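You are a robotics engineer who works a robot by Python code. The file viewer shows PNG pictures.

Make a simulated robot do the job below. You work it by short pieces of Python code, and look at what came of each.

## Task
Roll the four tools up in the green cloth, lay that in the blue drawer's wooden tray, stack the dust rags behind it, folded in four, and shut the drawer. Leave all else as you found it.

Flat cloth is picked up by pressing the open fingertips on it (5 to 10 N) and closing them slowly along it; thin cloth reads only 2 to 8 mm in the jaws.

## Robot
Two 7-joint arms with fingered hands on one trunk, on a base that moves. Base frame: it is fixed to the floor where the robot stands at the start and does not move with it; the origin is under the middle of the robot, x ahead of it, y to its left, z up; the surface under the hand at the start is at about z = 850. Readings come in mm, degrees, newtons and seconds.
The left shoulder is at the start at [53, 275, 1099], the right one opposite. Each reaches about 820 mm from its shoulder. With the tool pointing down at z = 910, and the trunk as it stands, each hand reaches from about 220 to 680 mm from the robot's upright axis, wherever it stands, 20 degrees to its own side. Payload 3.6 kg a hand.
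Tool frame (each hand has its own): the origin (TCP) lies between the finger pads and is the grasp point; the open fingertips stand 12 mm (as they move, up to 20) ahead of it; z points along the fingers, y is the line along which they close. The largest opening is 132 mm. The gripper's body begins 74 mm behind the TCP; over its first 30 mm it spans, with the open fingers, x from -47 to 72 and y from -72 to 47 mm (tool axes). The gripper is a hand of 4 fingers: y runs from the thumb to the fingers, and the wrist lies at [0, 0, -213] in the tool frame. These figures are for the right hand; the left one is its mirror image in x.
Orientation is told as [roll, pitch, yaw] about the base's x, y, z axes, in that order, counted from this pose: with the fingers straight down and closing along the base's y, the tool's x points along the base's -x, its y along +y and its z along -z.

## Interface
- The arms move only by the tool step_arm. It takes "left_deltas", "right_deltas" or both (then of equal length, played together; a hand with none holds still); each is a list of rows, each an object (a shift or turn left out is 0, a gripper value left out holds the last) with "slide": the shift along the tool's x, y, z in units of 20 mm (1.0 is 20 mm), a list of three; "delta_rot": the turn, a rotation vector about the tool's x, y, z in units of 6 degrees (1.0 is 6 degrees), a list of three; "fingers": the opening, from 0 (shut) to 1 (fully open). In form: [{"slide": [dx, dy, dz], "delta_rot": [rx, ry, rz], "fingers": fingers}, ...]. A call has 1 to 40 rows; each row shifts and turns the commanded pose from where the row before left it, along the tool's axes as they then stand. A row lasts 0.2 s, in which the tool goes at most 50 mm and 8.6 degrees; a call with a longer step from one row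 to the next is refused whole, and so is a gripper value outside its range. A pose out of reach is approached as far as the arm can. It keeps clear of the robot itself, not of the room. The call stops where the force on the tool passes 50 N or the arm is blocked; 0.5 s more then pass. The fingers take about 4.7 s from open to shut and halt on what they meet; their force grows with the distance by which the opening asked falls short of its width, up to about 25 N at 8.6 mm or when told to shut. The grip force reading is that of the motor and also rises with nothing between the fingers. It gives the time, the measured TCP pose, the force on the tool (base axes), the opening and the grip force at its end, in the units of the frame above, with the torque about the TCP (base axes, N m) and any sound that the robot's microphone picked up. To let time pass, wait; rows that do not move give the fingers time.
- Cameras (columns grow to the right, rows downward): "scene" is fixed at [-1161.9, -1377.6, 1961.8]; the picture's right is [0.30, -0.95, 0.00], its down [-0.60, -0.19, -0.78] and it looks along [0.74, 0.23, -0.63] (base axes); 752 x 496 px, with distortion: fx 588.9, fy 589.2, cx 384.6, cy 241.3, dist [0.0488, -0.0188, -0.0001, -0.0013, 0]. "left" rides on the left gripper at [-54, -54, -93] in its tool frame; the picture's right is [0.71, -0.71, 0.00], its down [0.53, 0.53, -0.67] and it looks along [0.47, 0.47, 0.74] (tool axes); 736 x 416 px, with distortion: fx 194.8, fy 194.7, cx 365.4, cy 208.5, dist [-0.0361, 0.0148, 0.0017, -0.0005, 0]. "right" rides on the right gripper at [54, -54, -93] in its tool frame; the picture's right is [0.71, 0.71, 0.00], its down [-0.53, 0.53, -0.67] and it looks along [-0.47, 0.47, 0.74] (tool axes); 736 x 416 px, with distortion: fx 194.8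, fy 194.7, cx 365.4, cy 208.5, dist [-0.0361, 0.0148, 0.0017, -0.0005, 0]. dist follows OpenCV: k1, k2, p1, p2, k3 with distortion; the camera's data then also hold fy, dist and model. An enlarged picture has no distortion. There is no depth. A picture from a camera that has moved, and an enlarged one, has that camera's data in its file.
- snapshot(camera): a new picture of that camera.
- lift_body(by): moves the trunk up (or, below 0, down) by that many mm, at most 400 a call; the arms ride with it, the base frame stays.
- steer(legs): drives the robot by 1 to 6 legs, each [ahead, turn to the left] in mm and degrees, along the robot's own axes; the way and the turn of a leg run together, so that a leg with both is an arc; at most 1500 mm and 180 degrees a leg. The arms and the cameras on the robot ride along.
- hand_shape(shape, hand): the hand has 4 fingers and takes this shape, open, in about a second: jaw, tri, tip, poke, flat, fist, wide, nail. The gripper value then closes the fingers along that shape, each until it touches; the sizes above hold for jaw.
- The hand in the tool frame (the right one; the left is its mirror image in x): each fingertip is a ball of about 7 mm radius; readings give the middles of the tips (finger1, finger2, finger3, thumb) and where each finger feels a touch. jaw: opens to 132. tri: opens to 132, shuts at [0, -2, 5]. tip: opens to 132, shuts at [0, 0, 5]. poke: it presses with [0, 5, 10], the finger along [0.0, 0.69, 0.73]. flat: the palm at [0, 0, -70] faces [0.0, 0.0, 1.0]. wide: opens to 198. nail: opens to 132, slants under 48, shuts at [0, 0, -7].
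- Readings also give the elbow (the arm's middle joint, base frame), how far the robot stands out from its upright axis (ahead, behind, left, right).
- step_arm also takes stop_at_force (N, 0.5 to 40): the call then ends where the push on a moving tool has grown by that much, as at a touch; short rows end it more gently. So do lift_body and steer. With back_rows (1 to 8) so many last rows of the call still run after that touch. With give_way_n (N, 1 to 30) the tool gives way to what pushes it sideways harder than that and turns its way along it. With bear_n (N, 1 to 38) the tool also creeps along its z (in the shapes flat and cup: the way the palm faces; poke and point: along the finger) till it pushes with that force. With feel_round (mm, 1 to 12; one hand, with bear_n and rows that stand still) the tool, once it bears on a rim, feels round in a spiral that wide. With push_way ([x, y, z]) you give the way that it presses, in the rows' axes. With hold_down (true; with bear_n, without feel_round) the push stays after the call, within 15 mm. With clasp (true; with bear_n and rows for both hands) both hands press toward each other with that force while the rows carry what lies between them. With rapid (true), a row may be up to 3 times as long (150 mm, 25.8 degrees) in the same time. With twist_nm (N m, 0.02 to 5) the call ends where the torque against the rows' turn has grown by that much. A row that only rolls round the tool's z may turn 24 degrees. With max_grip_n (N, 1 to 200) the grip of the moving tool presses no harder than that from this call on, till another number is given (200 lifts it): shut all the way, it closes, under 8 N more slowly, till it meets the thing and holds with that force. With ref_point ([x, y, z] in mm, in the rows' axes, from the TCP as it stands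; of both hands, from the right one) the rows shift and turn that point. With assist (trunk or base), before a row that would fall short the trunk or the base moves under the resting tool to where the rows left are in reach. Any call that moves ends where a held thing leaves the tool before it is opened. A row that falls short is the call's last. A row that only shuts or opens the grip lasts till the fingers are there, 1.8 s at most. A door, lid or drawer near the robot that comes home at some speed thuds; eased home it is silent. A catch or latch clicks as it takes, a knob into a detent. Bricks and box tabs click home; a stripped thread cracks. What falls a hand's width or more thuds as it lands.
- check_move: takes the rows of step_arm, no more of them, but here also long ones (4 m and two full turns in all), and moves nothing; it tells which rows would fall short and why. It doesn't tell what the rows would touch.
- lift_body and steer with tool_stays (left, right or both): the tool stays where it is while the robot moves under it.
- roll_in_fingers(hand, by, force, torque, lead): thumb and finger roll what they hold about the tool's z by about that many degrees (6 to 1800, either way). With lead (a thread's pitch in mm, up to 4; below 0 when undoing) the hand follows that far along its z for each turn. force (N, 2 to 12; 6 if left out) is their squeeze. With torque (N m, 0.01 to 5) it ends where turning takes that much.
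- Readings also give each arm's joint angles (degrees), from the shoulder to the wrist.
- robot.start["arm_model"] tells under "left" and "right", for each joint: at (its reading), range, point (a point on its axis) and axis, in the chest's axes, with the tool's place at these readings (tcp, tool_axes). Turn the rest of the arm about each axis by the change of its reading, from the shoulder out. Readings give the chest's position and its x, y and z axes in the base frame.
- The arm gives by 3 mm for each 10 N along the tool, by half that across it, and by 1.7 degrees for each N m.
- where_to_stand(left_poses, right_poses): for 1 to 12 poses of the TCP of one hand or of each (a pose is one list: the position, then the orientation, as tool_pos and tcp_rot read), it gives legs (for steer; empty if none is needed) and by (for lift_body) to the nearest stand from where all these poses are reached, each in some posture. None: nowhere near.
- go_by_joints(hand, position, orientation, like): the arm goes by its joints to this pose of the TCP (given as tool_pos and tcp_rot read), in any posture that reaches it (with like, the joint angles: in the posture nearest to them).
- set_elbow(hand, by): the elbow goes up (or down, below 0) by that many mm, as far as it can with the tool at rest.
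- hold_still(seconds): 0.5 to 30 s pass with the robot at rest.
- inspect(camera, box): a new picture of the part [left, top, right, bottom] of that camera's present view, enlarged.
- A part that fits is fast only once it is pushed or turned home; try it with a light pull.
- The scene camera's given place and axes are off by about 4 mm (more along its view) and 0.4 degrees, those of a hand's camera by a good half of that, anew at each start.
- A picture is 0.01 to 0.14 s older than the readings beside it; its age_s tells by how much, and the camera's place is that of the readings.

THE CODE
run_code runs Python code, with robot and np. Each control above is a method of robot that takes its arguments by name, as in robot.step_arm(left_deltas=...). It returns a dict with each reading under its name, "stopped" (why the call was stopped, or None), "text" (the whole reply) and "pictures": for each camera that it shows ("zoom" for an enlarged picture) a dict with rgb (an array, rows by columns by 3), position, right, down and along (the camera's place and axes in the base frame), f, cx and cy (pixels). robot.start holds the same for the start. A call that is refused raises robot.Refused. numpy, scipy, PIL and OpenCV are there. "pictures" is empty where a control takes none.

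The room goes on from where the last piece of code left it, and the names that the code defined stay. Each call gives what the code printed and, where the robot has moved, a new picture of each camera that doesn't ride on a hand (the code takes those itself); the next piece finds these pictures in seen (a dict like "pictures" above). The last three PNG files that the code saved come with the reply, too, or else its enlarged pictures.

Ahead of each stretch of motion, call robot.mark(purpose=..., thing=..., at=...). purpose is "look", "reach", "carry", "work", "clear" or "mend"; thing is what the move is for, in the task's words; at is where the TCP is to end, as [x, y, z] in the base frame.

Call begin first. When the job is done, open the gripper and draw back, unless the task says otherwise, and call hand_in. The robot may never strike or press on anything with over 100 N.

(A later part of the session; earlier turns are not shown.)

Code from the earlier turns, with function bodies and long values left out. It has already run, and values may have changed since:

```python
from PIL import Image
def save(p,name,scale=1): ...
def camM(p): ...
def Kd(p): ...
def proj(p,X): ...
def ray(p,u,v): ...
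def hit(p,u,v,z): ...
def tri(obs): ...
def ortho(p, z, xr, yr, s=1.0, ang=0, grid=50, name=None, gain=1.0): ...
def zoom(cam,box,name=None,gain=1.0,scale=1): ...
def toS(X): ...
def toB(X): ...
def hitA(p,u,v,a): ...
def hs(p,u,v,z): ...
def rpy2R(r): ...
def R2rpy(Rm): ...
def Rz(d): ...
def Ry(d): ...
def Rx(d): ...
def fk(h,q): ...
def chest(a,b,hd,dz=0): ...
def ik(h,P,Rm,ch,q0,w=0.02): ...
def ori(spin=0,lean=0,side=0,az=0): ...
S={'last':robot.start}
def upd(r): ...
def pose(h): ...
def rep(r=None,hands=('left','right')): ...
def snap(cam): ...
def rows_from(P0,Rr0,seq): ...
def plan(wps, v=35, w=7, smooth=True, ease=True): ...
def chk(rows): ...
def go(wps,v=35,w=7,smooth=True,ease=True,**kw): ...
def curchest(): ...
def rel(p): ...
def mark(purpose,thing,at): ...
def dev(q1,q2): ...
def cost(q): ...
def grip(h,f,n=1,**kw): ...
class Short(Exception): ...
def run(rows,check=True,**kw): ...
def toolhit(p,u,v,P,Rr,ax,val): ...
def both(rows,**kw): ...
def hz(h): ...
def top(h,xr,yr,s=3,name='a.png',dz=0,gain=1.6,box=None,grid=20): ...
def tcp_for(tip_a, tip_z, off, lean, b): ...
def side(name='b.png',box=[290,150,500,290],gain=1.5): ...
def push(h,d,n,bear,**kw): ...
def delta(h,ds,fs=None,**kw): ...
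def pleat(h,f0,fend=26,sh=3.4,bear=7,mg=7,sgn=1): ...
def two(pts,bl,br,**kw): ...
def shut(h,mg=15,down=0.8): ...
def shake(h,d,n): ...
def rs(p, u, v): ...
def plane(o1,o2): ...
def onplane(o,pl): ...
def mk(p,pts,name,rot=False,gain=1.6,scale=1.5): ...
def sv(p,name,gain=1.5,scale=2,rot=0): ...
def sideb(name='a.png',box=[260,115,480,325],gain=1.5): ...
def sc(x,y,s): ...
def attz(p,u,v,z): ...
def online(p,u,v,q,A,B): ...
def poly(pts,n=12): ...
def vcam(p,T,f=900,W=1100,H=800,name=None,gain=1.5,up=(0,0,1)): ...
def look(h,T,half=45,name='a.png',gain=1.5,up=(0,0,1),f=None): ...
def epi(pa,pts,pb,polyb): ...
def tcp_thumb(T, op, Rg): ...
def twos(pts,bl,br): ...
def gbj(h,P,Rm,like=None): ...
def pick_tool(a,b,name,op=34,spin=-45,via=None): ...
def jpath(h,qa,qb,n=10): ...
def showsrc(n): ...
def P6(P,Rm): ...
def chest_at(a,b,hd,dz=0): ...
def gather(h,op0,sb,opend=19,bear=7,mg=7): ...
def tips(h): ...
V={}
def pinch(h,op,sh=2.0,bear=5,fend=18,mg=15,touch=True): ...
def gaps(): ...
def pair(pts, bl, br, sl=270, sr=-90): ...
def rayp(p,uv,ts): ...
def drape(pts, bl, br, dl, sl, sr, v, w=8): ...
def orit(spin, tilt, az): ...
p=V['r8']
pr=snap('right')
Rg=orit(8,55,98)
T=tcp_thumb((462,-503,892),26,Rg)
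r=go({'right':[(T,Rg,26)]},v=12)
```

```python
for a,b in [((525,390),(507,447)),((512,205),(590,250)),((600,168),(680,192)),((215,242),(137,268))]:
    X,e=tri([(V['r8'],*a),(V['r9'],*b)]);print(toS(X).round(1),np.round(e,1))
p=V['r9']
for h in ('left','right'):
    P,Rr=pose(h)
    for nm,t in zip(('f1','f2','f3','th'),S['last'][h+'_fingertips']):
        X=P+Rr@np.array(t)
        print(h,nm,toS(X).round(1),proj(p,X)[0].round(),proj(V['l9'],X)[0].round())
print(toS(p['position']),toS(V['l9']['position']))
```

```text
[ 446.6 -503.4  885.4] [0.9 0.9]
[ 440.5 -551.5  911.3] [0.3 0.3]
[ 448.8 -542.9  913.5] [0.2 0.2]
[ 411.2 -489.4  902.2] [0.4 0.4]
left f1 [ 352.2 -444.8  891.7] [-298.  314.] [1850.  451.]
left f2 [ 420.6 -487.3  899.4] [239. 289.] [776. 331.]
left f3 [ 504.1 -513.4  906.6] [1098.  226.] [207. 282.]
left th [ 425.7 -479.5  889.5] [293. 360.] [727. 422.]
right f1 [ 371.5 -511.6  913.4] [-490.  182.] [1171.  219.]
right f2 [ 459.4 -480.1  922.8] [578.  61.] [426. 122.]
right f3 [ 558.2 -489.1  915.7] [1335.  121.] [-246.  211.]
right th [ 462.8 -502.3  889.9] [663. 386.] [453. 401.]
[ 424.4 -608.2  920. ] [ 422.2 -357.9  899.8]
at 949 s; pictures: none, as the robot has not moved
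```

```python
r=upd(robot.step_arm(right_deltas=[{'fingers':0},{'fingers':0},{}],max_grip_n=2))
rep(r);tips('right')
V['r10']=look('right',(450,-505,895),half=70,name='a.png')
V['l10']=look('left',(450,-505,890),half=70,name='b.png')
```

```text
t 950.9 stopped None
left [ 425.5 -477.   899.5] rpyS [ 57.8   4.7 154.8] F [ 1.9 -0.2  0.4] w 0.0 g 5.5 q [ 63  24 -50  87 107 -66 -60] elb [339. -71. 958.]
right [ 461.8 -495.1  909.8] rpyS [54.7  0.   8.1] F [-1.5  1.1  1.5] w 0.0 g 1.9 q [ 55  53 -46 103 114 -61 -51] elb [ 297. -883.  994.]
base [  14.4 -408.3] 1.2 chest z 1079.8
right tips [[92.3, -0.2, -5.2], [0.2, 6.5, 10.5], [-90.7, -0.3, -5.3], [0.3, -5.1, 8.5]] w 0.0 g 1.9 None
at 951 s; pictures: scene, a.png, b.png
```

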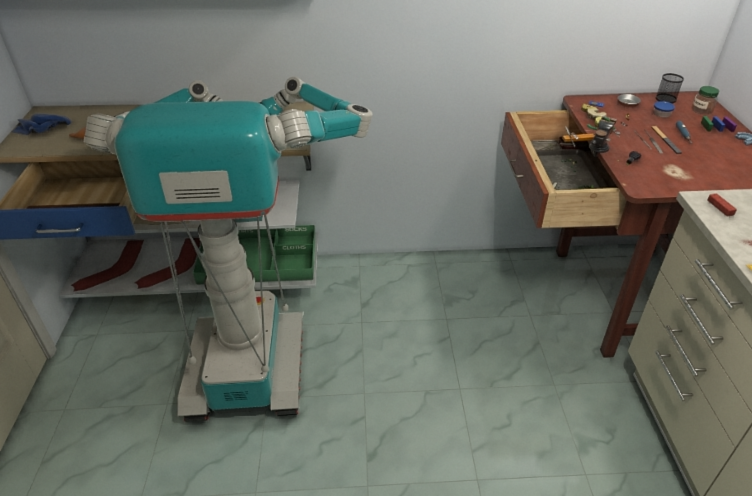

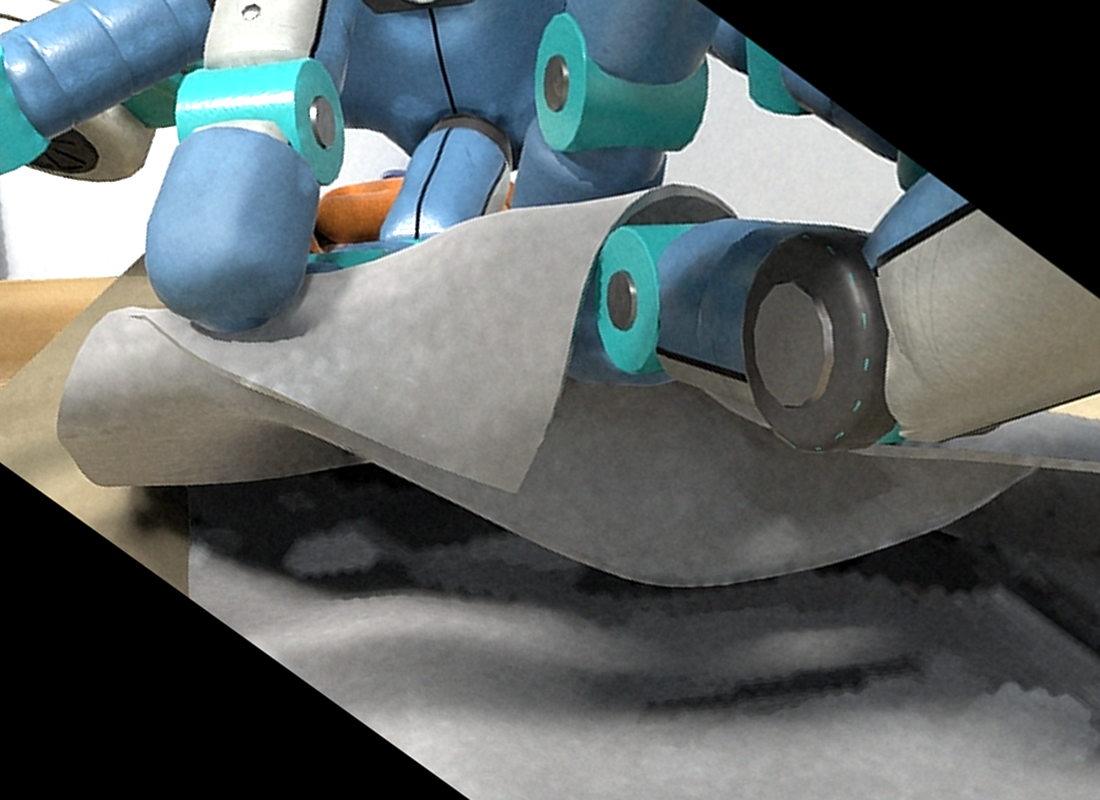

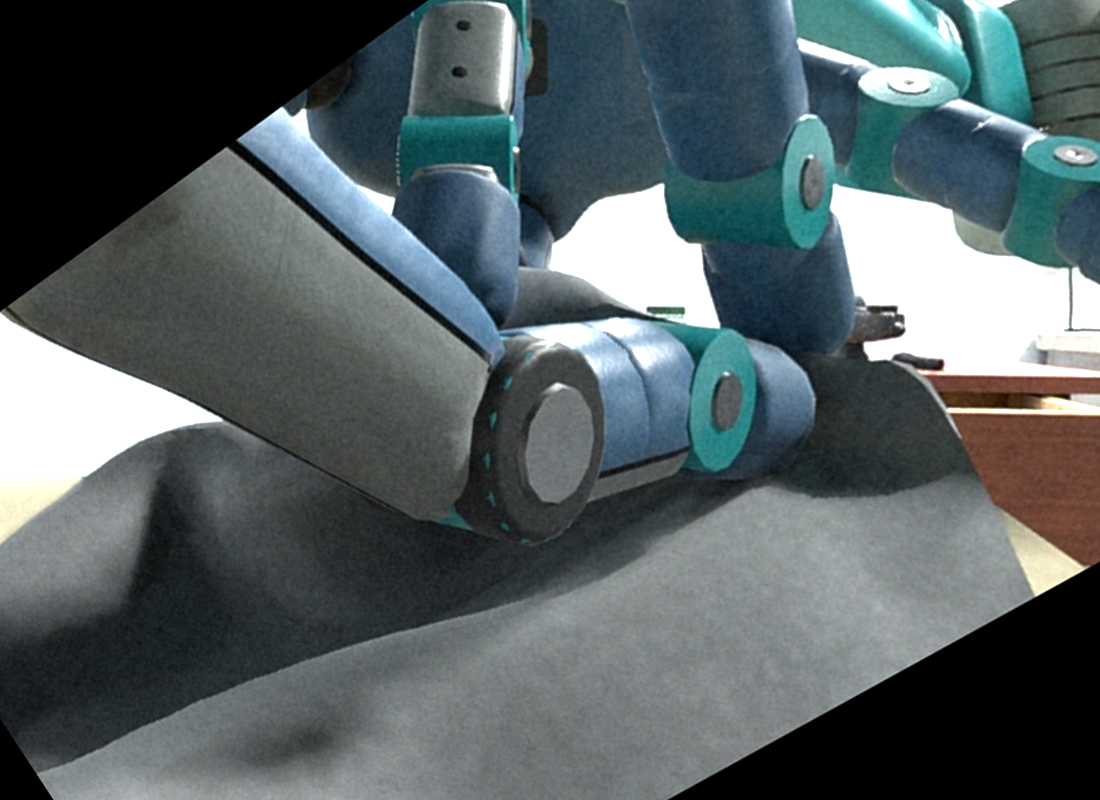

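```python
mark('mend','grey dust rag',(450,-420,935))
r=grip('left',10,1)
Rl=orit(165,40,255)
r=go({'left':[((432,-462,915),orit(153,55,248),14),((455,-415,940),Rl,0)]},v=20)
rep(r);tips('right')
V['r11']=look('right',(450,-505,890),half=80,name='a.png')
V['l11']=look('left',(450,-495,885),half=70,name='b.png')
```

```text
t 953.8 stopped None
left [ 455.5 -414.8  940.4] rpyS [ 39.9   0.  165. ] F [ 2.  -0.   0.3] w 0.0 g 2.8 q [ 74  34 -52  93 102 -74 -38] elb [ 354.  -37. 1033.]
right [ 461.7 -495.   909.8] rpyS [54.7  0.   8.1] F [-1.7  0.9  1.4] w 0.0 g 2.3 q [ 55  53 -46 103 114 -61 -51] elb [ 297. -883.  994.]
base [  14.4 -408.3] 1.2 chest z 1079.8
right tips [[91.3, -0.2, -4.1], [0.2, 6.5, 10.5], [-90.7, 0.1, -4.0], [0.3, -5.1, 8.5]] w 0.0 g 2.3 None
at 954 s; pictures: scene, a.png, b.png
```

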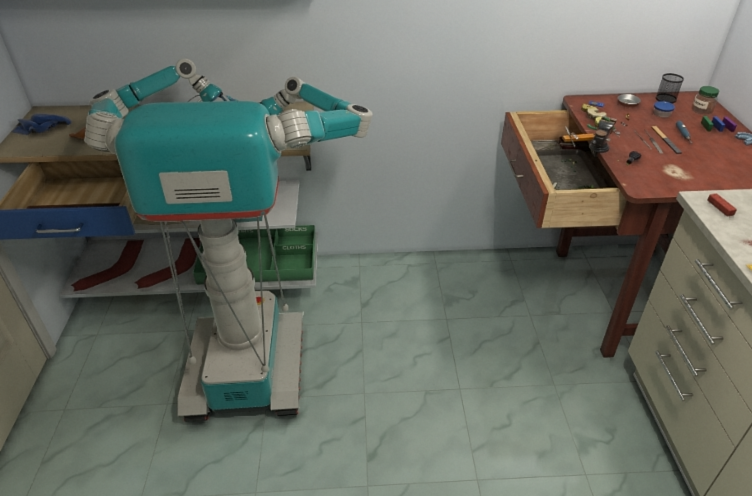

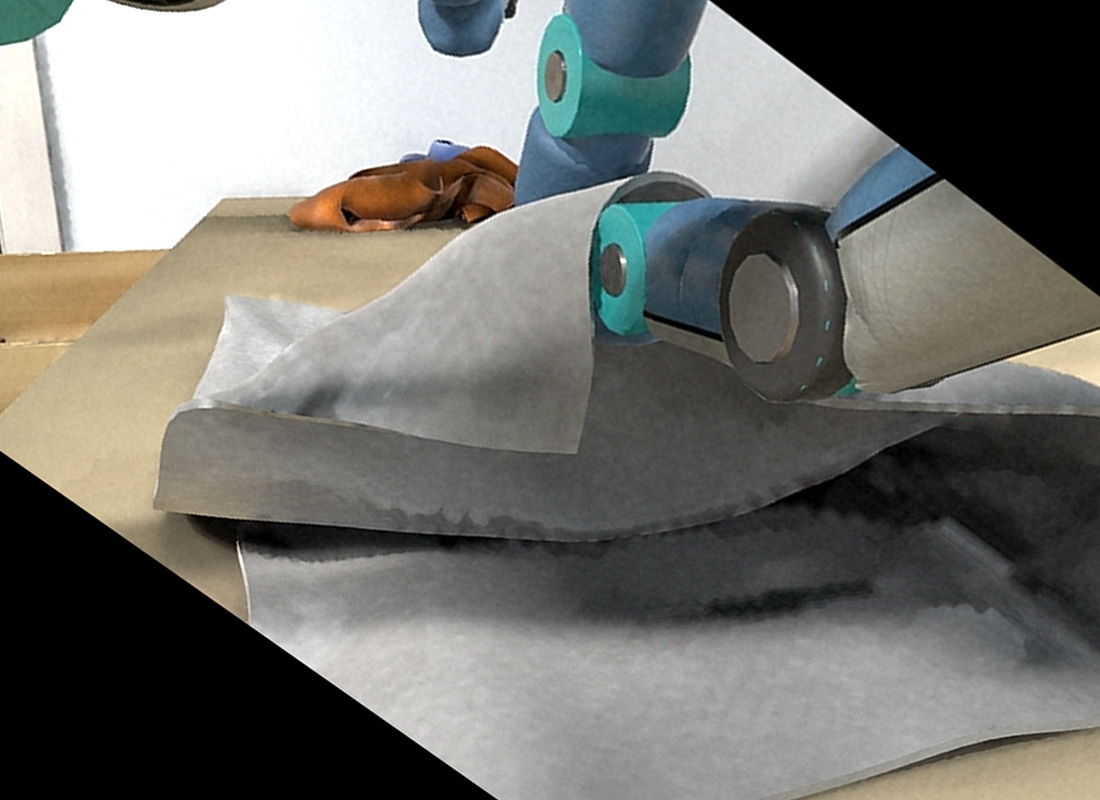

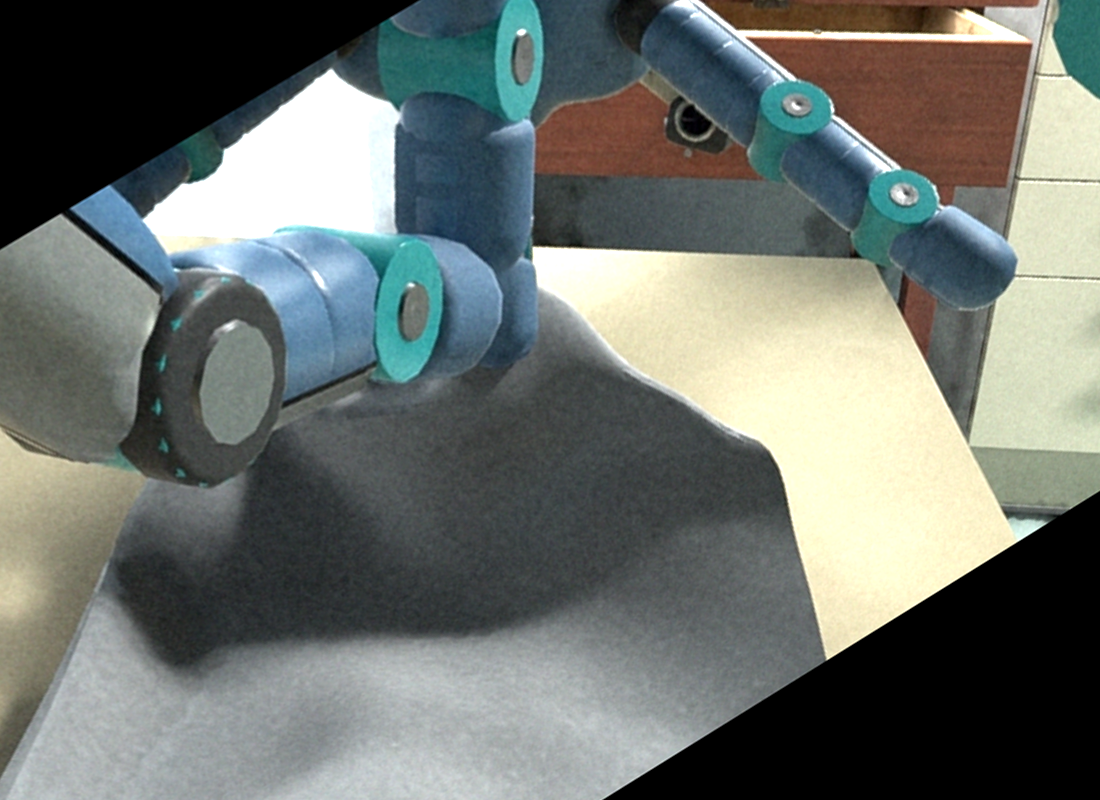

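```python
mark('mend','grey dust rag',(452,-521,892))
Rr_=orit(-12,55,78);Rl=orit(165,24,255)
r=go({'right':[((455,-508,903),orit(-2,55,88),None),((450,-522,893),Rr_,None)],'left':[((480,-440,925),orit(165,32,255),None),((502,-476,900),Rl,None)]},v=20,w=6)
rep(r);tips('right')
V['r12']=look('right',(440,-515,875),half=80,name='a.png')
V['l12']=look('left',(460,-505,870),half=70,name='b.png')
```

```text
t 956.1 stopped None
left [ 502.2 -476.4  900.4] rpyS [ 24.2  -0.1 164.7] F [ 1.8 -0.3  0.3] w 0.0 g 3.5 q [ 86  17 -61  68  95 -80 -42] elb [ 374. -147. 1062.]
right [ 449.2 -522.3  893.5] rpyS [ 55.2   0.2 -12.1] F [-1.6  1.4  2.2] w 0.0 g 2.2 q [ 48  65 -48 120  97 -41 -25] elb [ 250. -933. 1007.]
base [  14.4 -408.3] 1.2 chest z 1078.6
right tips [[90.8, 0.1, -5.2], [0.2, 6.5, 10.5], [-90.7, 0.1, -4.0], [0.3, -5.1, 8.5]] w 0.0 g 2.2 None
at 956 s; pictures: scene, a.png, b.png
```

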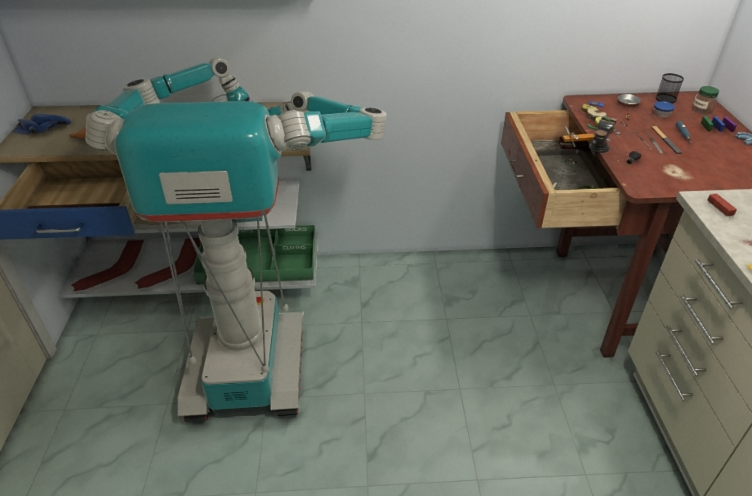

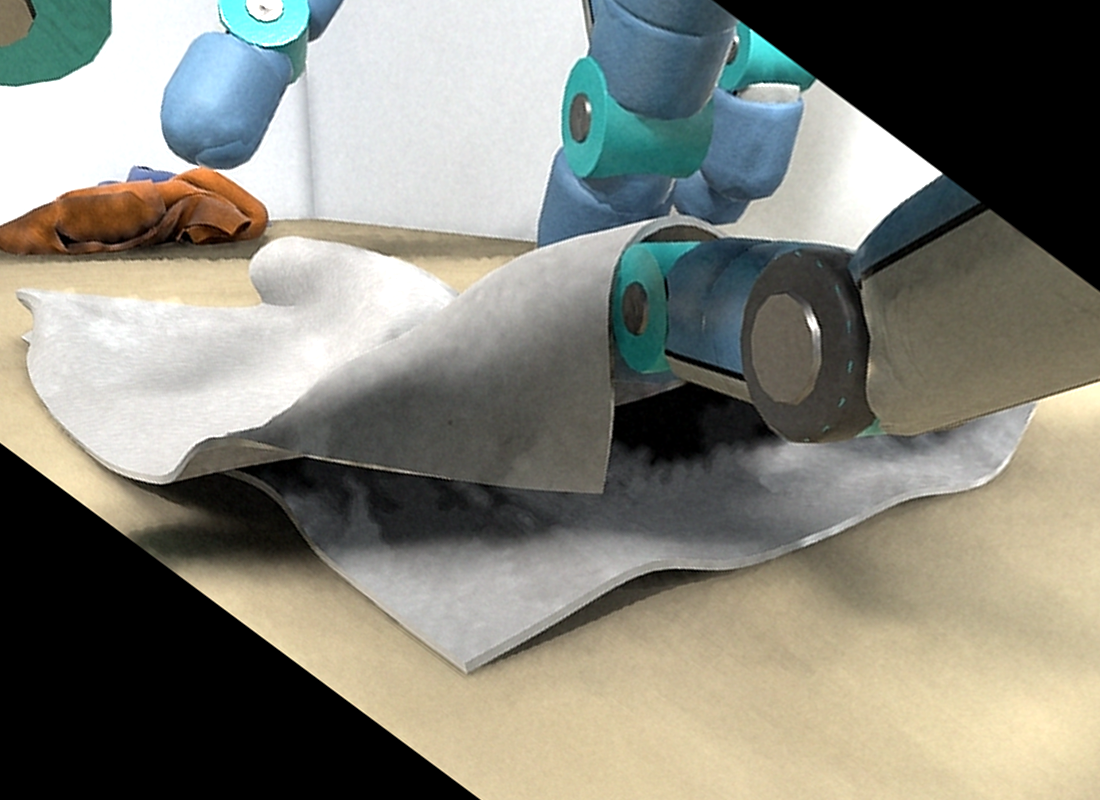

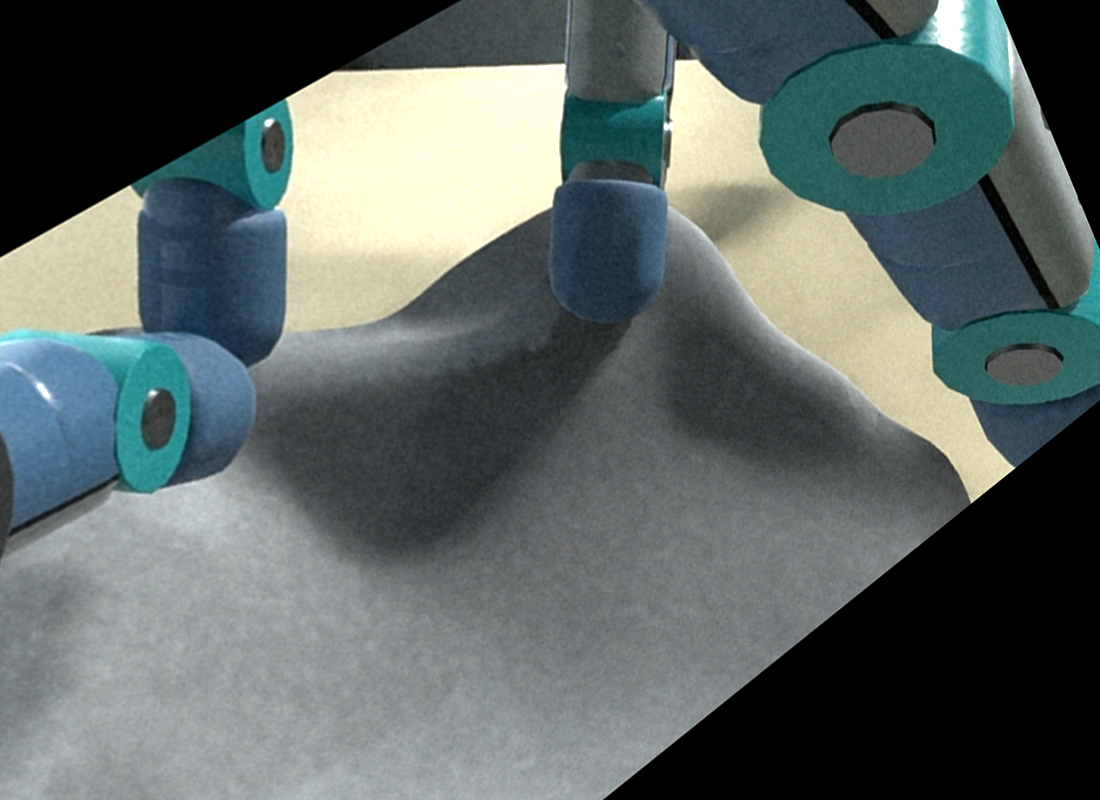

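```python
mark('mend','grey dust rag',(502,-482,863))
r=go({'left':[((502,-481,870),None,None)]},v=15)
r=delta('left',[[0,0,-3]]*5,stop_at_force=4)
rep(r,hands=('left',))
r=upd(robot.step_arm(left_deltas=[{}]*4,bear_n=9,hold_down=True))
rep(r);tips('right')
V['r13']=look('right',(440,-515,875),half=80,name='a.png')
V['l13']=look('left',(460,-505,870),half=70,name='b.png')
```

```text
t 959.0 stopped stopped in row 5 (left hand): the force on the tool changed by as much as was asked; the commanded pose now lies on the row's line, as far along as the tool got
left [ 502.2 -481.1  861.6] rpyS [ 24.2   0.  164.6] F [2.  0.6 2.2] w 0.0 g 4.6 q [ 83  16 -64  66  93 -76 -43] elb [ 371. -152. 1045.]
base [  14.4 -408.3] 1.2 chest z 1079.4
t 960.1 stopped None
left [ 502.4 -481.5  860.8] rpyS [ 24.2   0.  164.7] F [1.6 3.2 7.3] w 0.0 g 5.0 q [ 83  15 -64  66  93 -76 -43] elb [ 371. -153. 1044.]
right [ 448.8 -521.9  893.7] rpyS [ 55.2   0.2 -12.1] F [-1.8  1.3  2.2] w 0.0 g 1.9 q [ 48  65 -48 120  97 -41 -26] elb [ 250. -933. 1008.]
base [  14.4 -408.3] 1.2 chest z 1079.6
right tips [[90.8, 0.1, -5.2], [0.2, 6.5, 10.5], [-90.7, 0.1, -4.0], [0.3, -5.1, 8.5]] w 0.0 g 1.9 None
at 960 s; pictures: scene, a.png, b.png
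```

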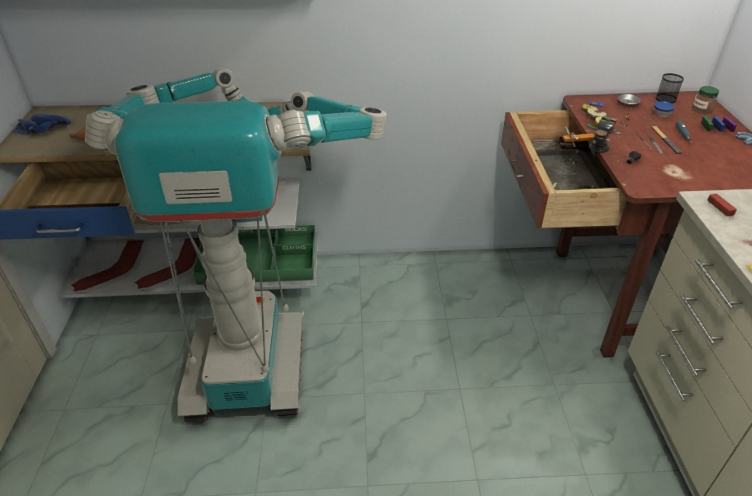

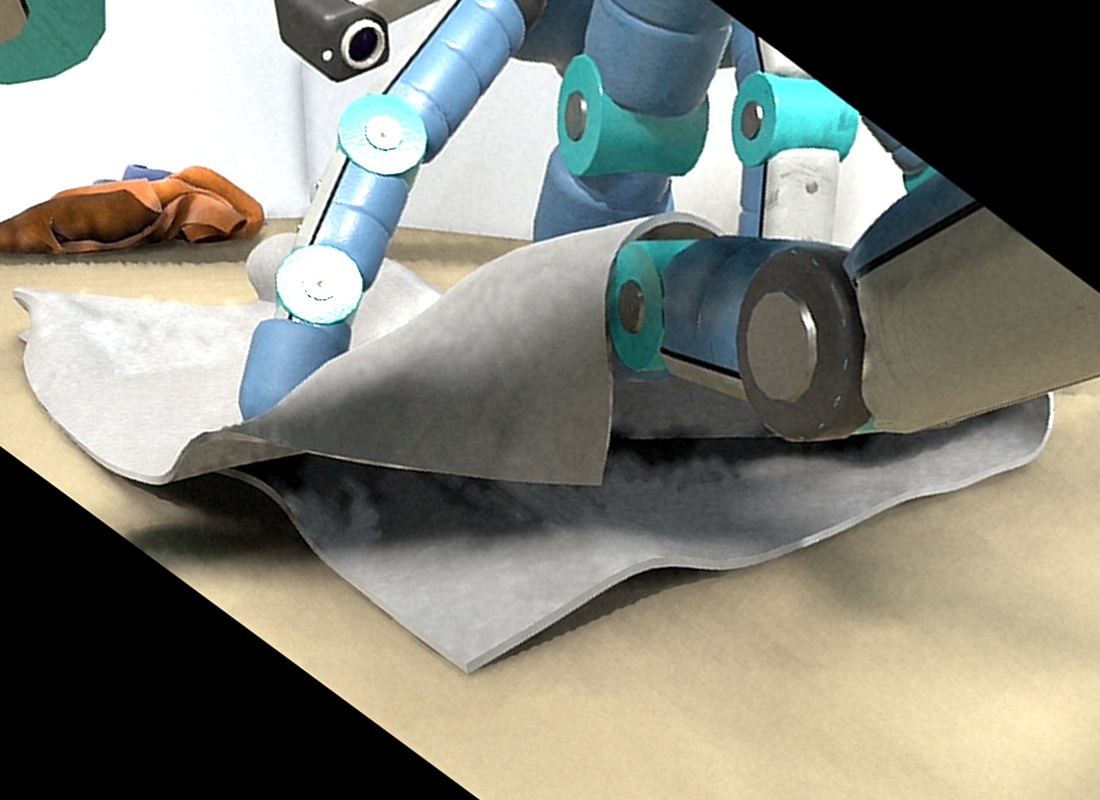

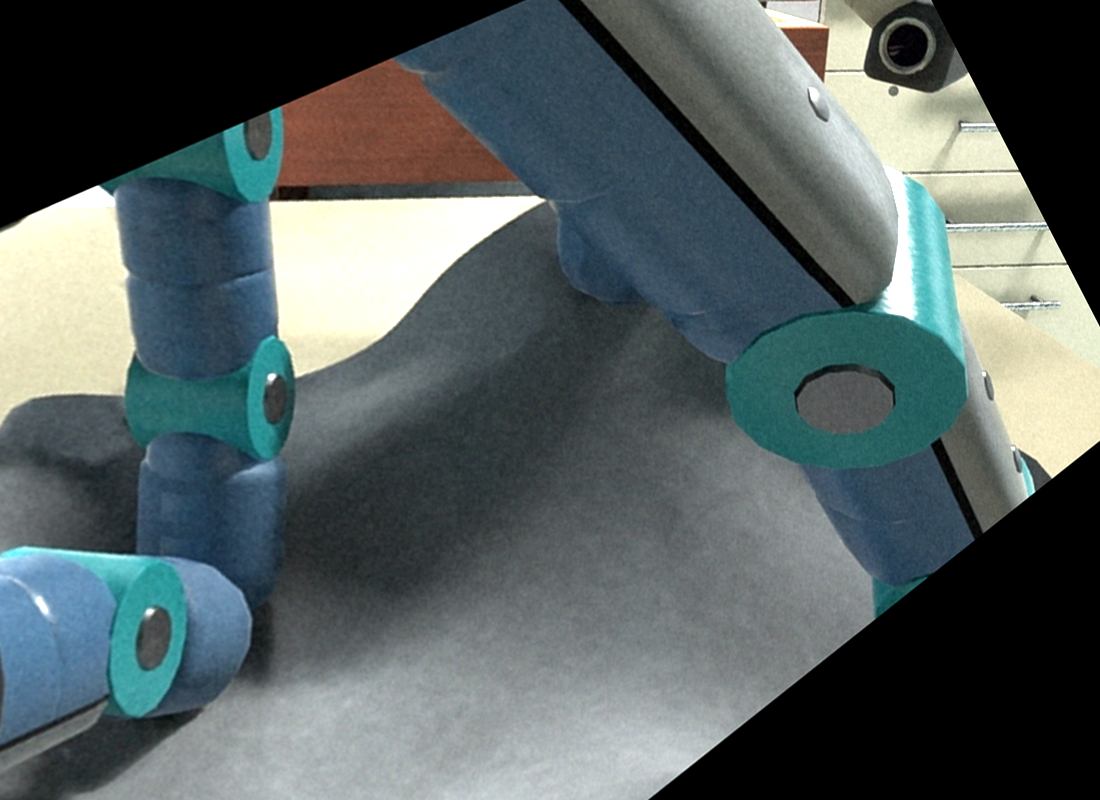

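```python
mark('mend','grey dust rag',(428,-531,887))
r=delta('right',[[-3,-1.2,-1]]*7,stop_at_force=6)
rep(r);tips('right')
V['r14']=look('right',(430,-520,875),half=80,name='a.png')
```

```text
t 961.8 stopped None
left [ 500.6 -483.9  859.1] rpyS [ 24.4   0.  164.5] F [-0.6  0.3  7.9] w 0.0 g 5.4 q [ 83  15 -64  66  93 -76 -43] elb [ 371. -154. 1043.]
right [ 429.3 -530.   885.9] rpyS [ 55.3   0.1 -12.2] F [2.4 3.2 2.2] w 0.0 g 2.2 q [ 45  68 -48 124  95 -39 -25] elb [ 234. -944. 1009.]
base [  14.4 -408.3] 1.2 chest z 1079.6
right tips [[90.8, 0.1, -5.2], [0.2, 6.9, 9.4], [-90.7, 0.1, -4.0], [-0.2, -4.3, 8.0]] w 0.0 g 2.2 None
at 962 s; pictures: scene, a.png
```

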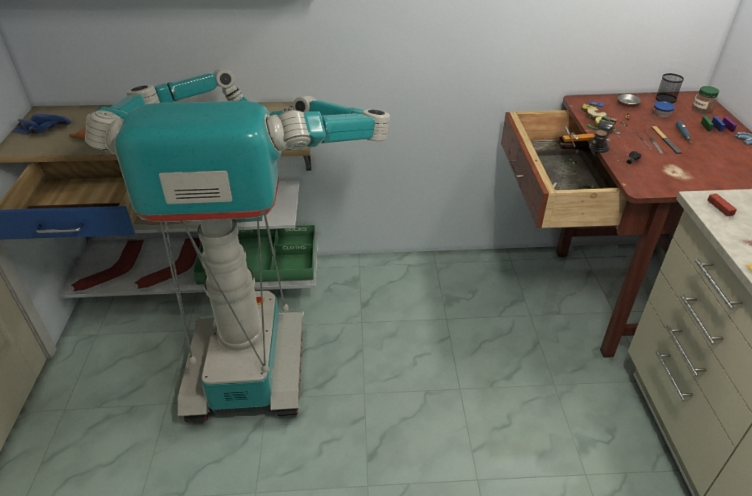

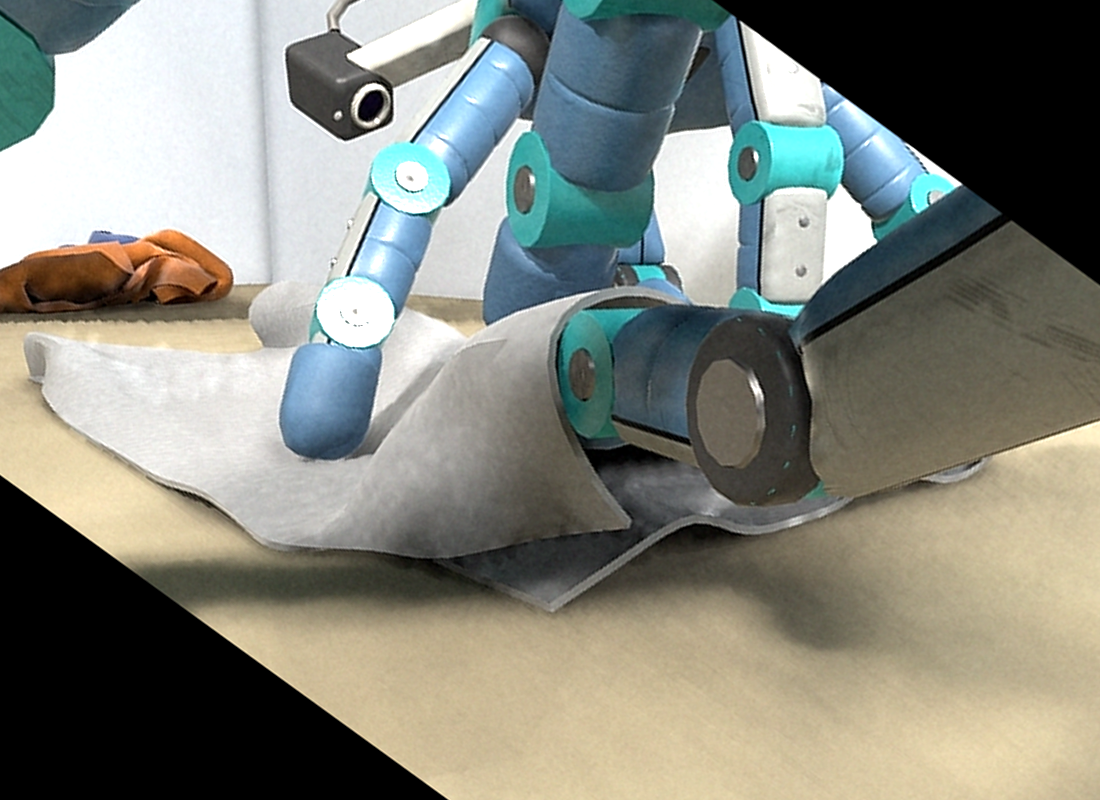

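```python
r=upd(robot.step_arm(right_deltas=[{'fingers':0}]*2,max_grip_n=1))
rep(r,hands=('right',))
r=delta('right',[[-2.6,-1.2,0]]*6,stop_at_force=4)
rep(r);tips('right')
V['r15']=look('right',(420,-520,875),half=80,name='a.png')
V['l15']=look('left',(430,-505,870),half=70,name='b.png')
```

```text
t 962.6 stopped None
right [ 428.9 -530.1  886.1] rpyS [ 55.3   0.1 -12.2] F [2.4 3.  2.2] w 0.0 g 1.2 q [ 45  68 -48 124  95 -39 -25] elb [ 234. -944. 1009.]
base [  14.4 -408.3] 1.2 chest z 1079.6
t 964.0 stopped stopped in row 5 (right hand): the force on the tool changed by as much as was asked; the commanded pose now lies on the row's line, as far along as the tool got
left [ 499.4 -485.7  858.5] rpyS [ 24.6  -0.1 164.4] F [-1.9 -1.7  9. ] w 0.0 g 4.7 q [ 83  15 -64  66  93 -76 -43] elb [ 370. -154. 1042.]
right [ 423.4 -532.6  886.3] rpyS [ 55.3  -0.1 -12.4] F [2.2 2.8 2.1] w 0.0 g 1.1 q [ 44  69 -47 126  94 -38 -24] elb [ 230. -947. 1011.]
base [  14.4 -408.3] 1.2 chest z 1079.6
right tips [[90.8, 0.1, -5.2], [0.0, 5.9, 9.9], [-91.9, 0.6, -5.9], [-0.1, -4.8, 7.6]] w 0.0 g 1.1 None
at 964 s; pictures: scene, a.png, b.png
```

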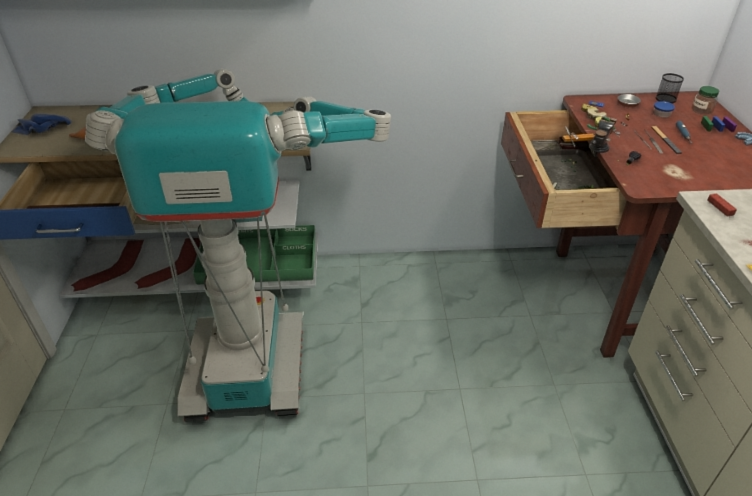

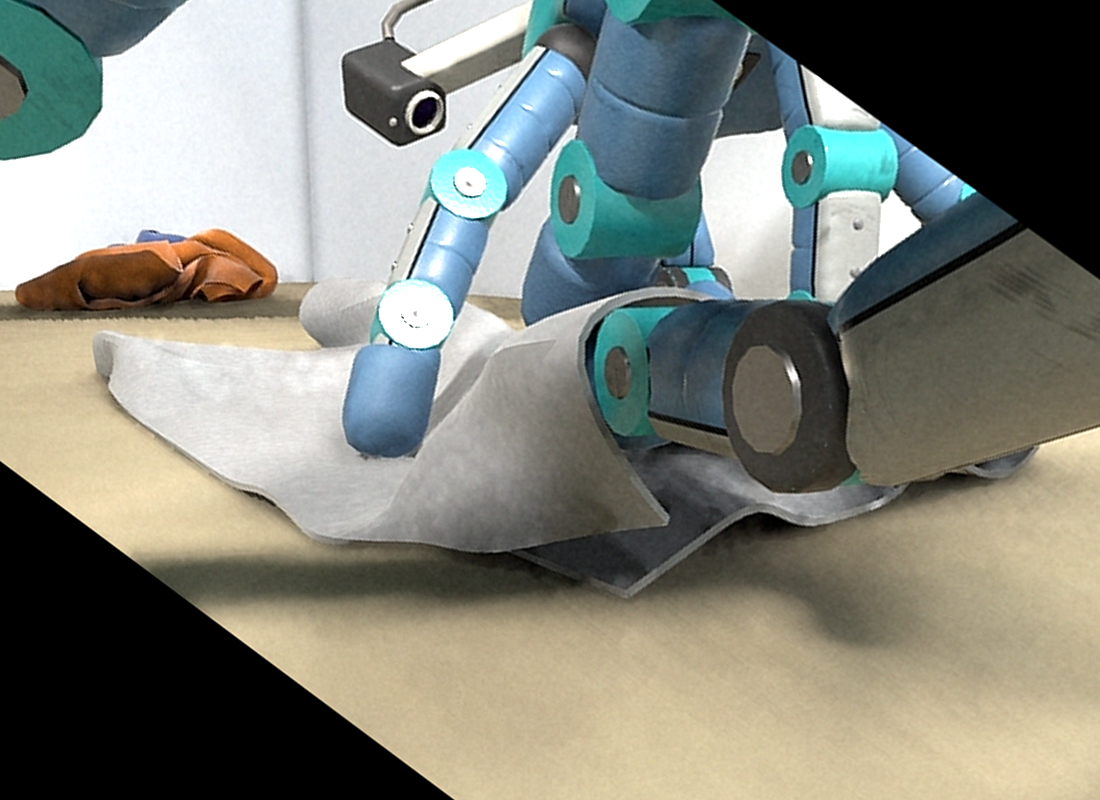

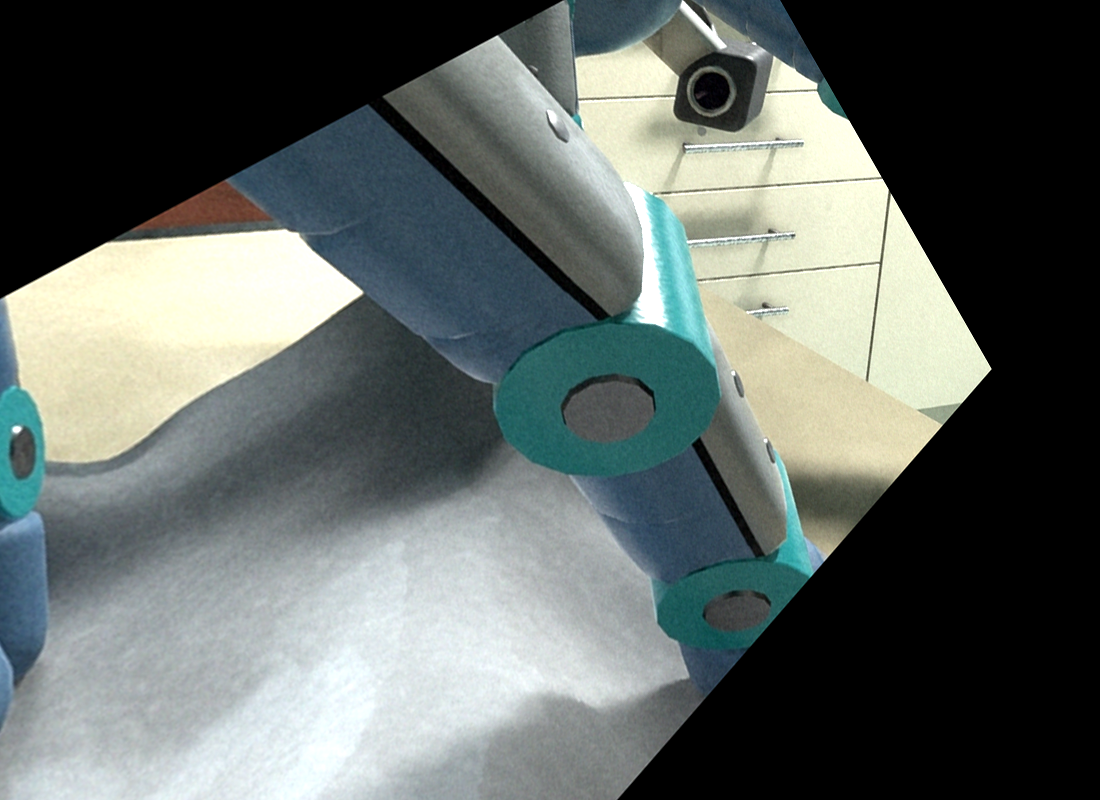

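```python
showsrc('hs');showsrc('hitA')
for k,uv in [('r12',(467,670)),('r13',(469,671)),('r14',(555,608)),('r15',(626,596))]:
    print(k,hs(V[k],*uv,854))
for k,uv in [('r13',(160,483)),('r15',(315,540)),('r15',(480,552)),('r15',(1035,455)),('r13',(1050,440)),('r13',(20,340)),('r15',(100,375))]:
    print(k,uv,hs(V[k],*uv,856))
p=V['r15']
for d in (80,90,100,110,120):
    c,rr=ray(p,668,522);print(d,toS(c+rr*d).round())
```

```text
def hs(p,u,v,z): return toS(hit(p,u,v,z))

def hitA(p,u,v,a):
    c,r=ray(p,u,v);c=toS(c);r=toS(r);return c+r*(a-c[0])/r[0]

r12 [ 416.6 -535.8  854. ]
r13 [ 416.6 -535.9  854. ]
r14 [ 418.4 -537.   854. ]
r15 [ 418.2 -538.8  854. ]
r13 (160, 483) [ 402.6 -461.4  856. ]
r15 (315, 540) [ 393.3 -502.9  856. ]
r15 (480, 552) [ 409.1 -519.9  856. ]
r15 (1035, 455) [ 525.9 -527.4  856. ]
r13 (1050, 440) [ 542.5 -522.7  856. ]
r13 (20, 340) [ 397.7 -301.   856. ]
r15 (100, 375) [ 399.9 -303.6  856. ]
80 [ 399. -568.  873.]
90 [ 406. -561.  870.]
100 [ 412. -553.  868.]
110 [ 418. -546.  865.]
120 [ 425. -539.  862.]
at 964 s; pictures: none, as the robot has not moved
```

```python
mark('mend','grey dust rag',(455,-515,878))
r=go({'right':[((432,-524,881),orit(-12,52,78),None),((455,-514,877),orit(-12,49,78),None)]},v=6,stop_at_force=8)
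rep(r);tips('right')
V['r16']=look('right',(435,-525,868),half=80,name='a.png')
V['l16']=look('left',(440,-510,865),half=70,name='b.png')
```

```text
t 966.7 stopped None
left [ 499.5 -485.7  858.3] rpyS [ 24.6   0.  164.4] F [-1.2 -0.1 10.5] w 0.0 g 5.0 q [ 83  15 -64  66  93 -75 -44] elb [ 370. -154. 1041.]
right [ 454.3 -515.   877.5] rpyS [ 49.2   0.5 -11.5] F [-1.7  1.2  1.9] w 0.0 g 1.1 q [ 52  62 -51 118  92 -46 -21] elb [ 269. -917. 1008.]
base [  14.4 -408.3] 1.2 chest z 1079.6
right tips [[90.8, 0.1, -5.2], [0.0, 5.9, 9.9], [-91.9, 0.6, -5.9], [-0.1, -4.8, 7.6]] w 0.0 g 1.1 None
at 967 s; pictures: scene, a.png, b.png
```

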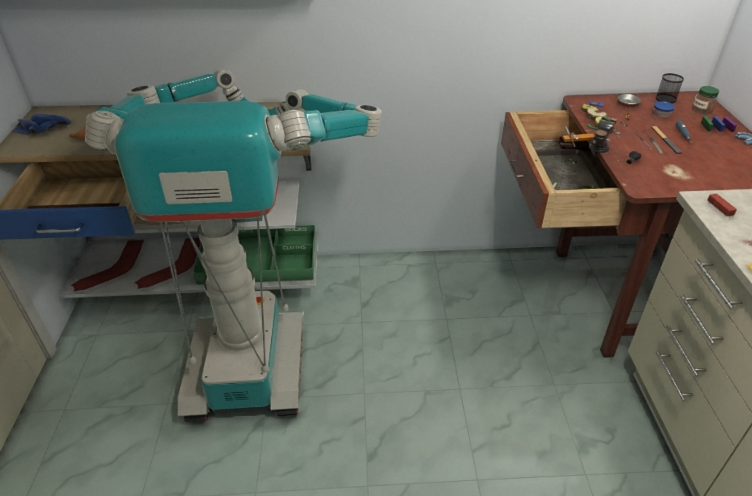

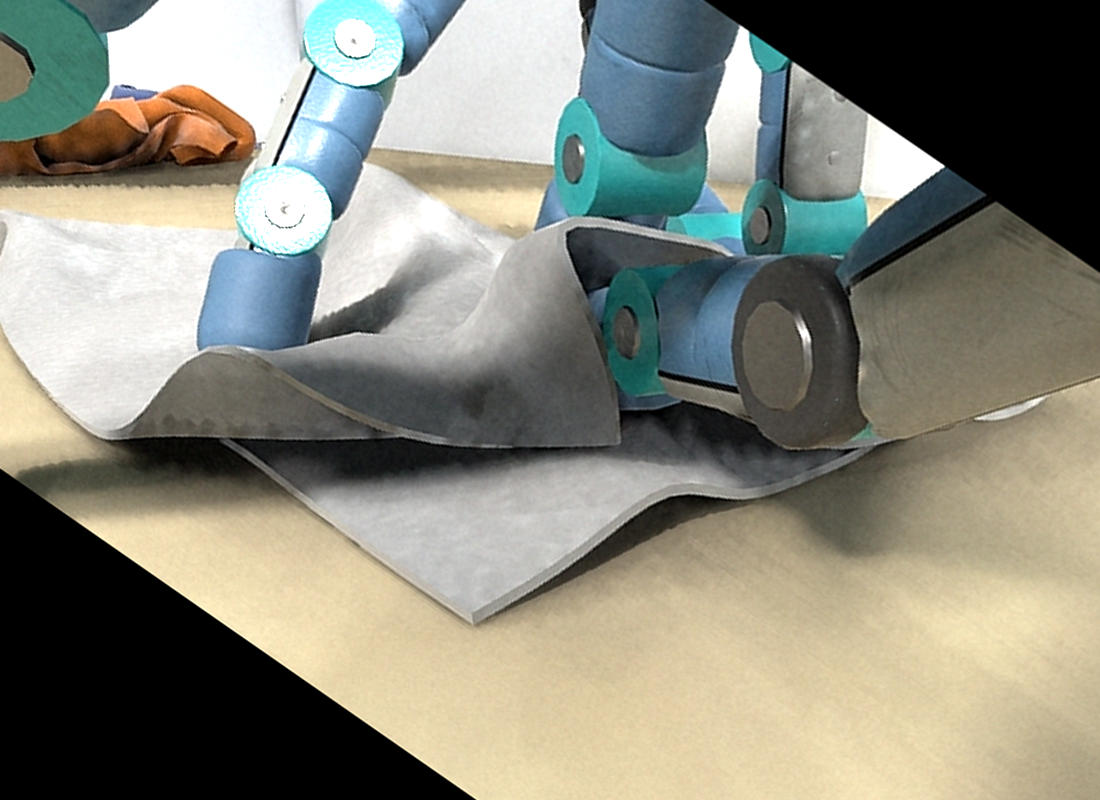

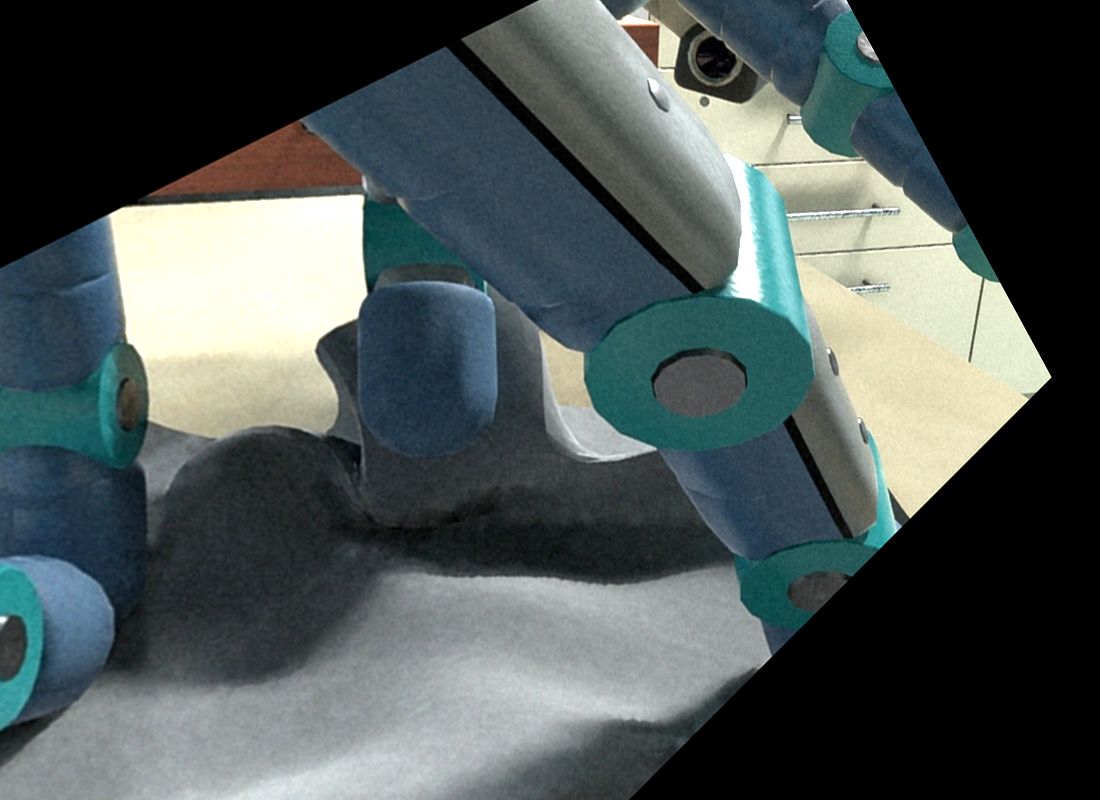

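```python
mark('mend','grey dust rag',(415,-535,877))
r=upd(robot.step_arm(right_deltas=[{'fingers':7/132}]*2,max_grip_n=3))
tips('right')
r=go({'right':[((418,-533,877),None,None)]},v=6,stop_at_force=4)
rep(r);tips('right')
V['r17']=look('right',(415,-528,868),half=80,name='a.png')
V['l17']=look('left',(420,-520,865),half=70,name='b.png')
```

```text
right tips [[95.8, -0.1, -8.7], [0.5, 11.6, 5.1], [-97.5, 0.2, -9.5], [-0.2, -10.1, 6.1]] w 7.9 g 0.1 None
t 970.0 stopped None
left [ 499.5 -485.7  858.3] rpyS [ 24.6   0.  164.4] F [-1.5 -0.3 10.3] w 0.0 g 4.9 q [ 83  15 -64  66  93 -75 -44] elb [ 370. -154. 1041.]
right [ 418.  -532.1  876.6] rpyS [ 49.2   0.5 -11.4] F [-1.4  1.2  2.1] w 7.6 g 0.0 q [ 48  68 -50 126  91 -44 -19] elb [ 242. -940. 1016.]
base [  14.4 -408.3] 1.2 chest z 1079.3
right tips [[95.8, -0.1, -8.7], [0.5, 11.6, 5.1], [-97.5, 0.2, -9.5], [-0.2, -10.1, 6.1]] w 7.6 g 0.0 None
at 970 s; pictures: scene, a.png, b.png
```

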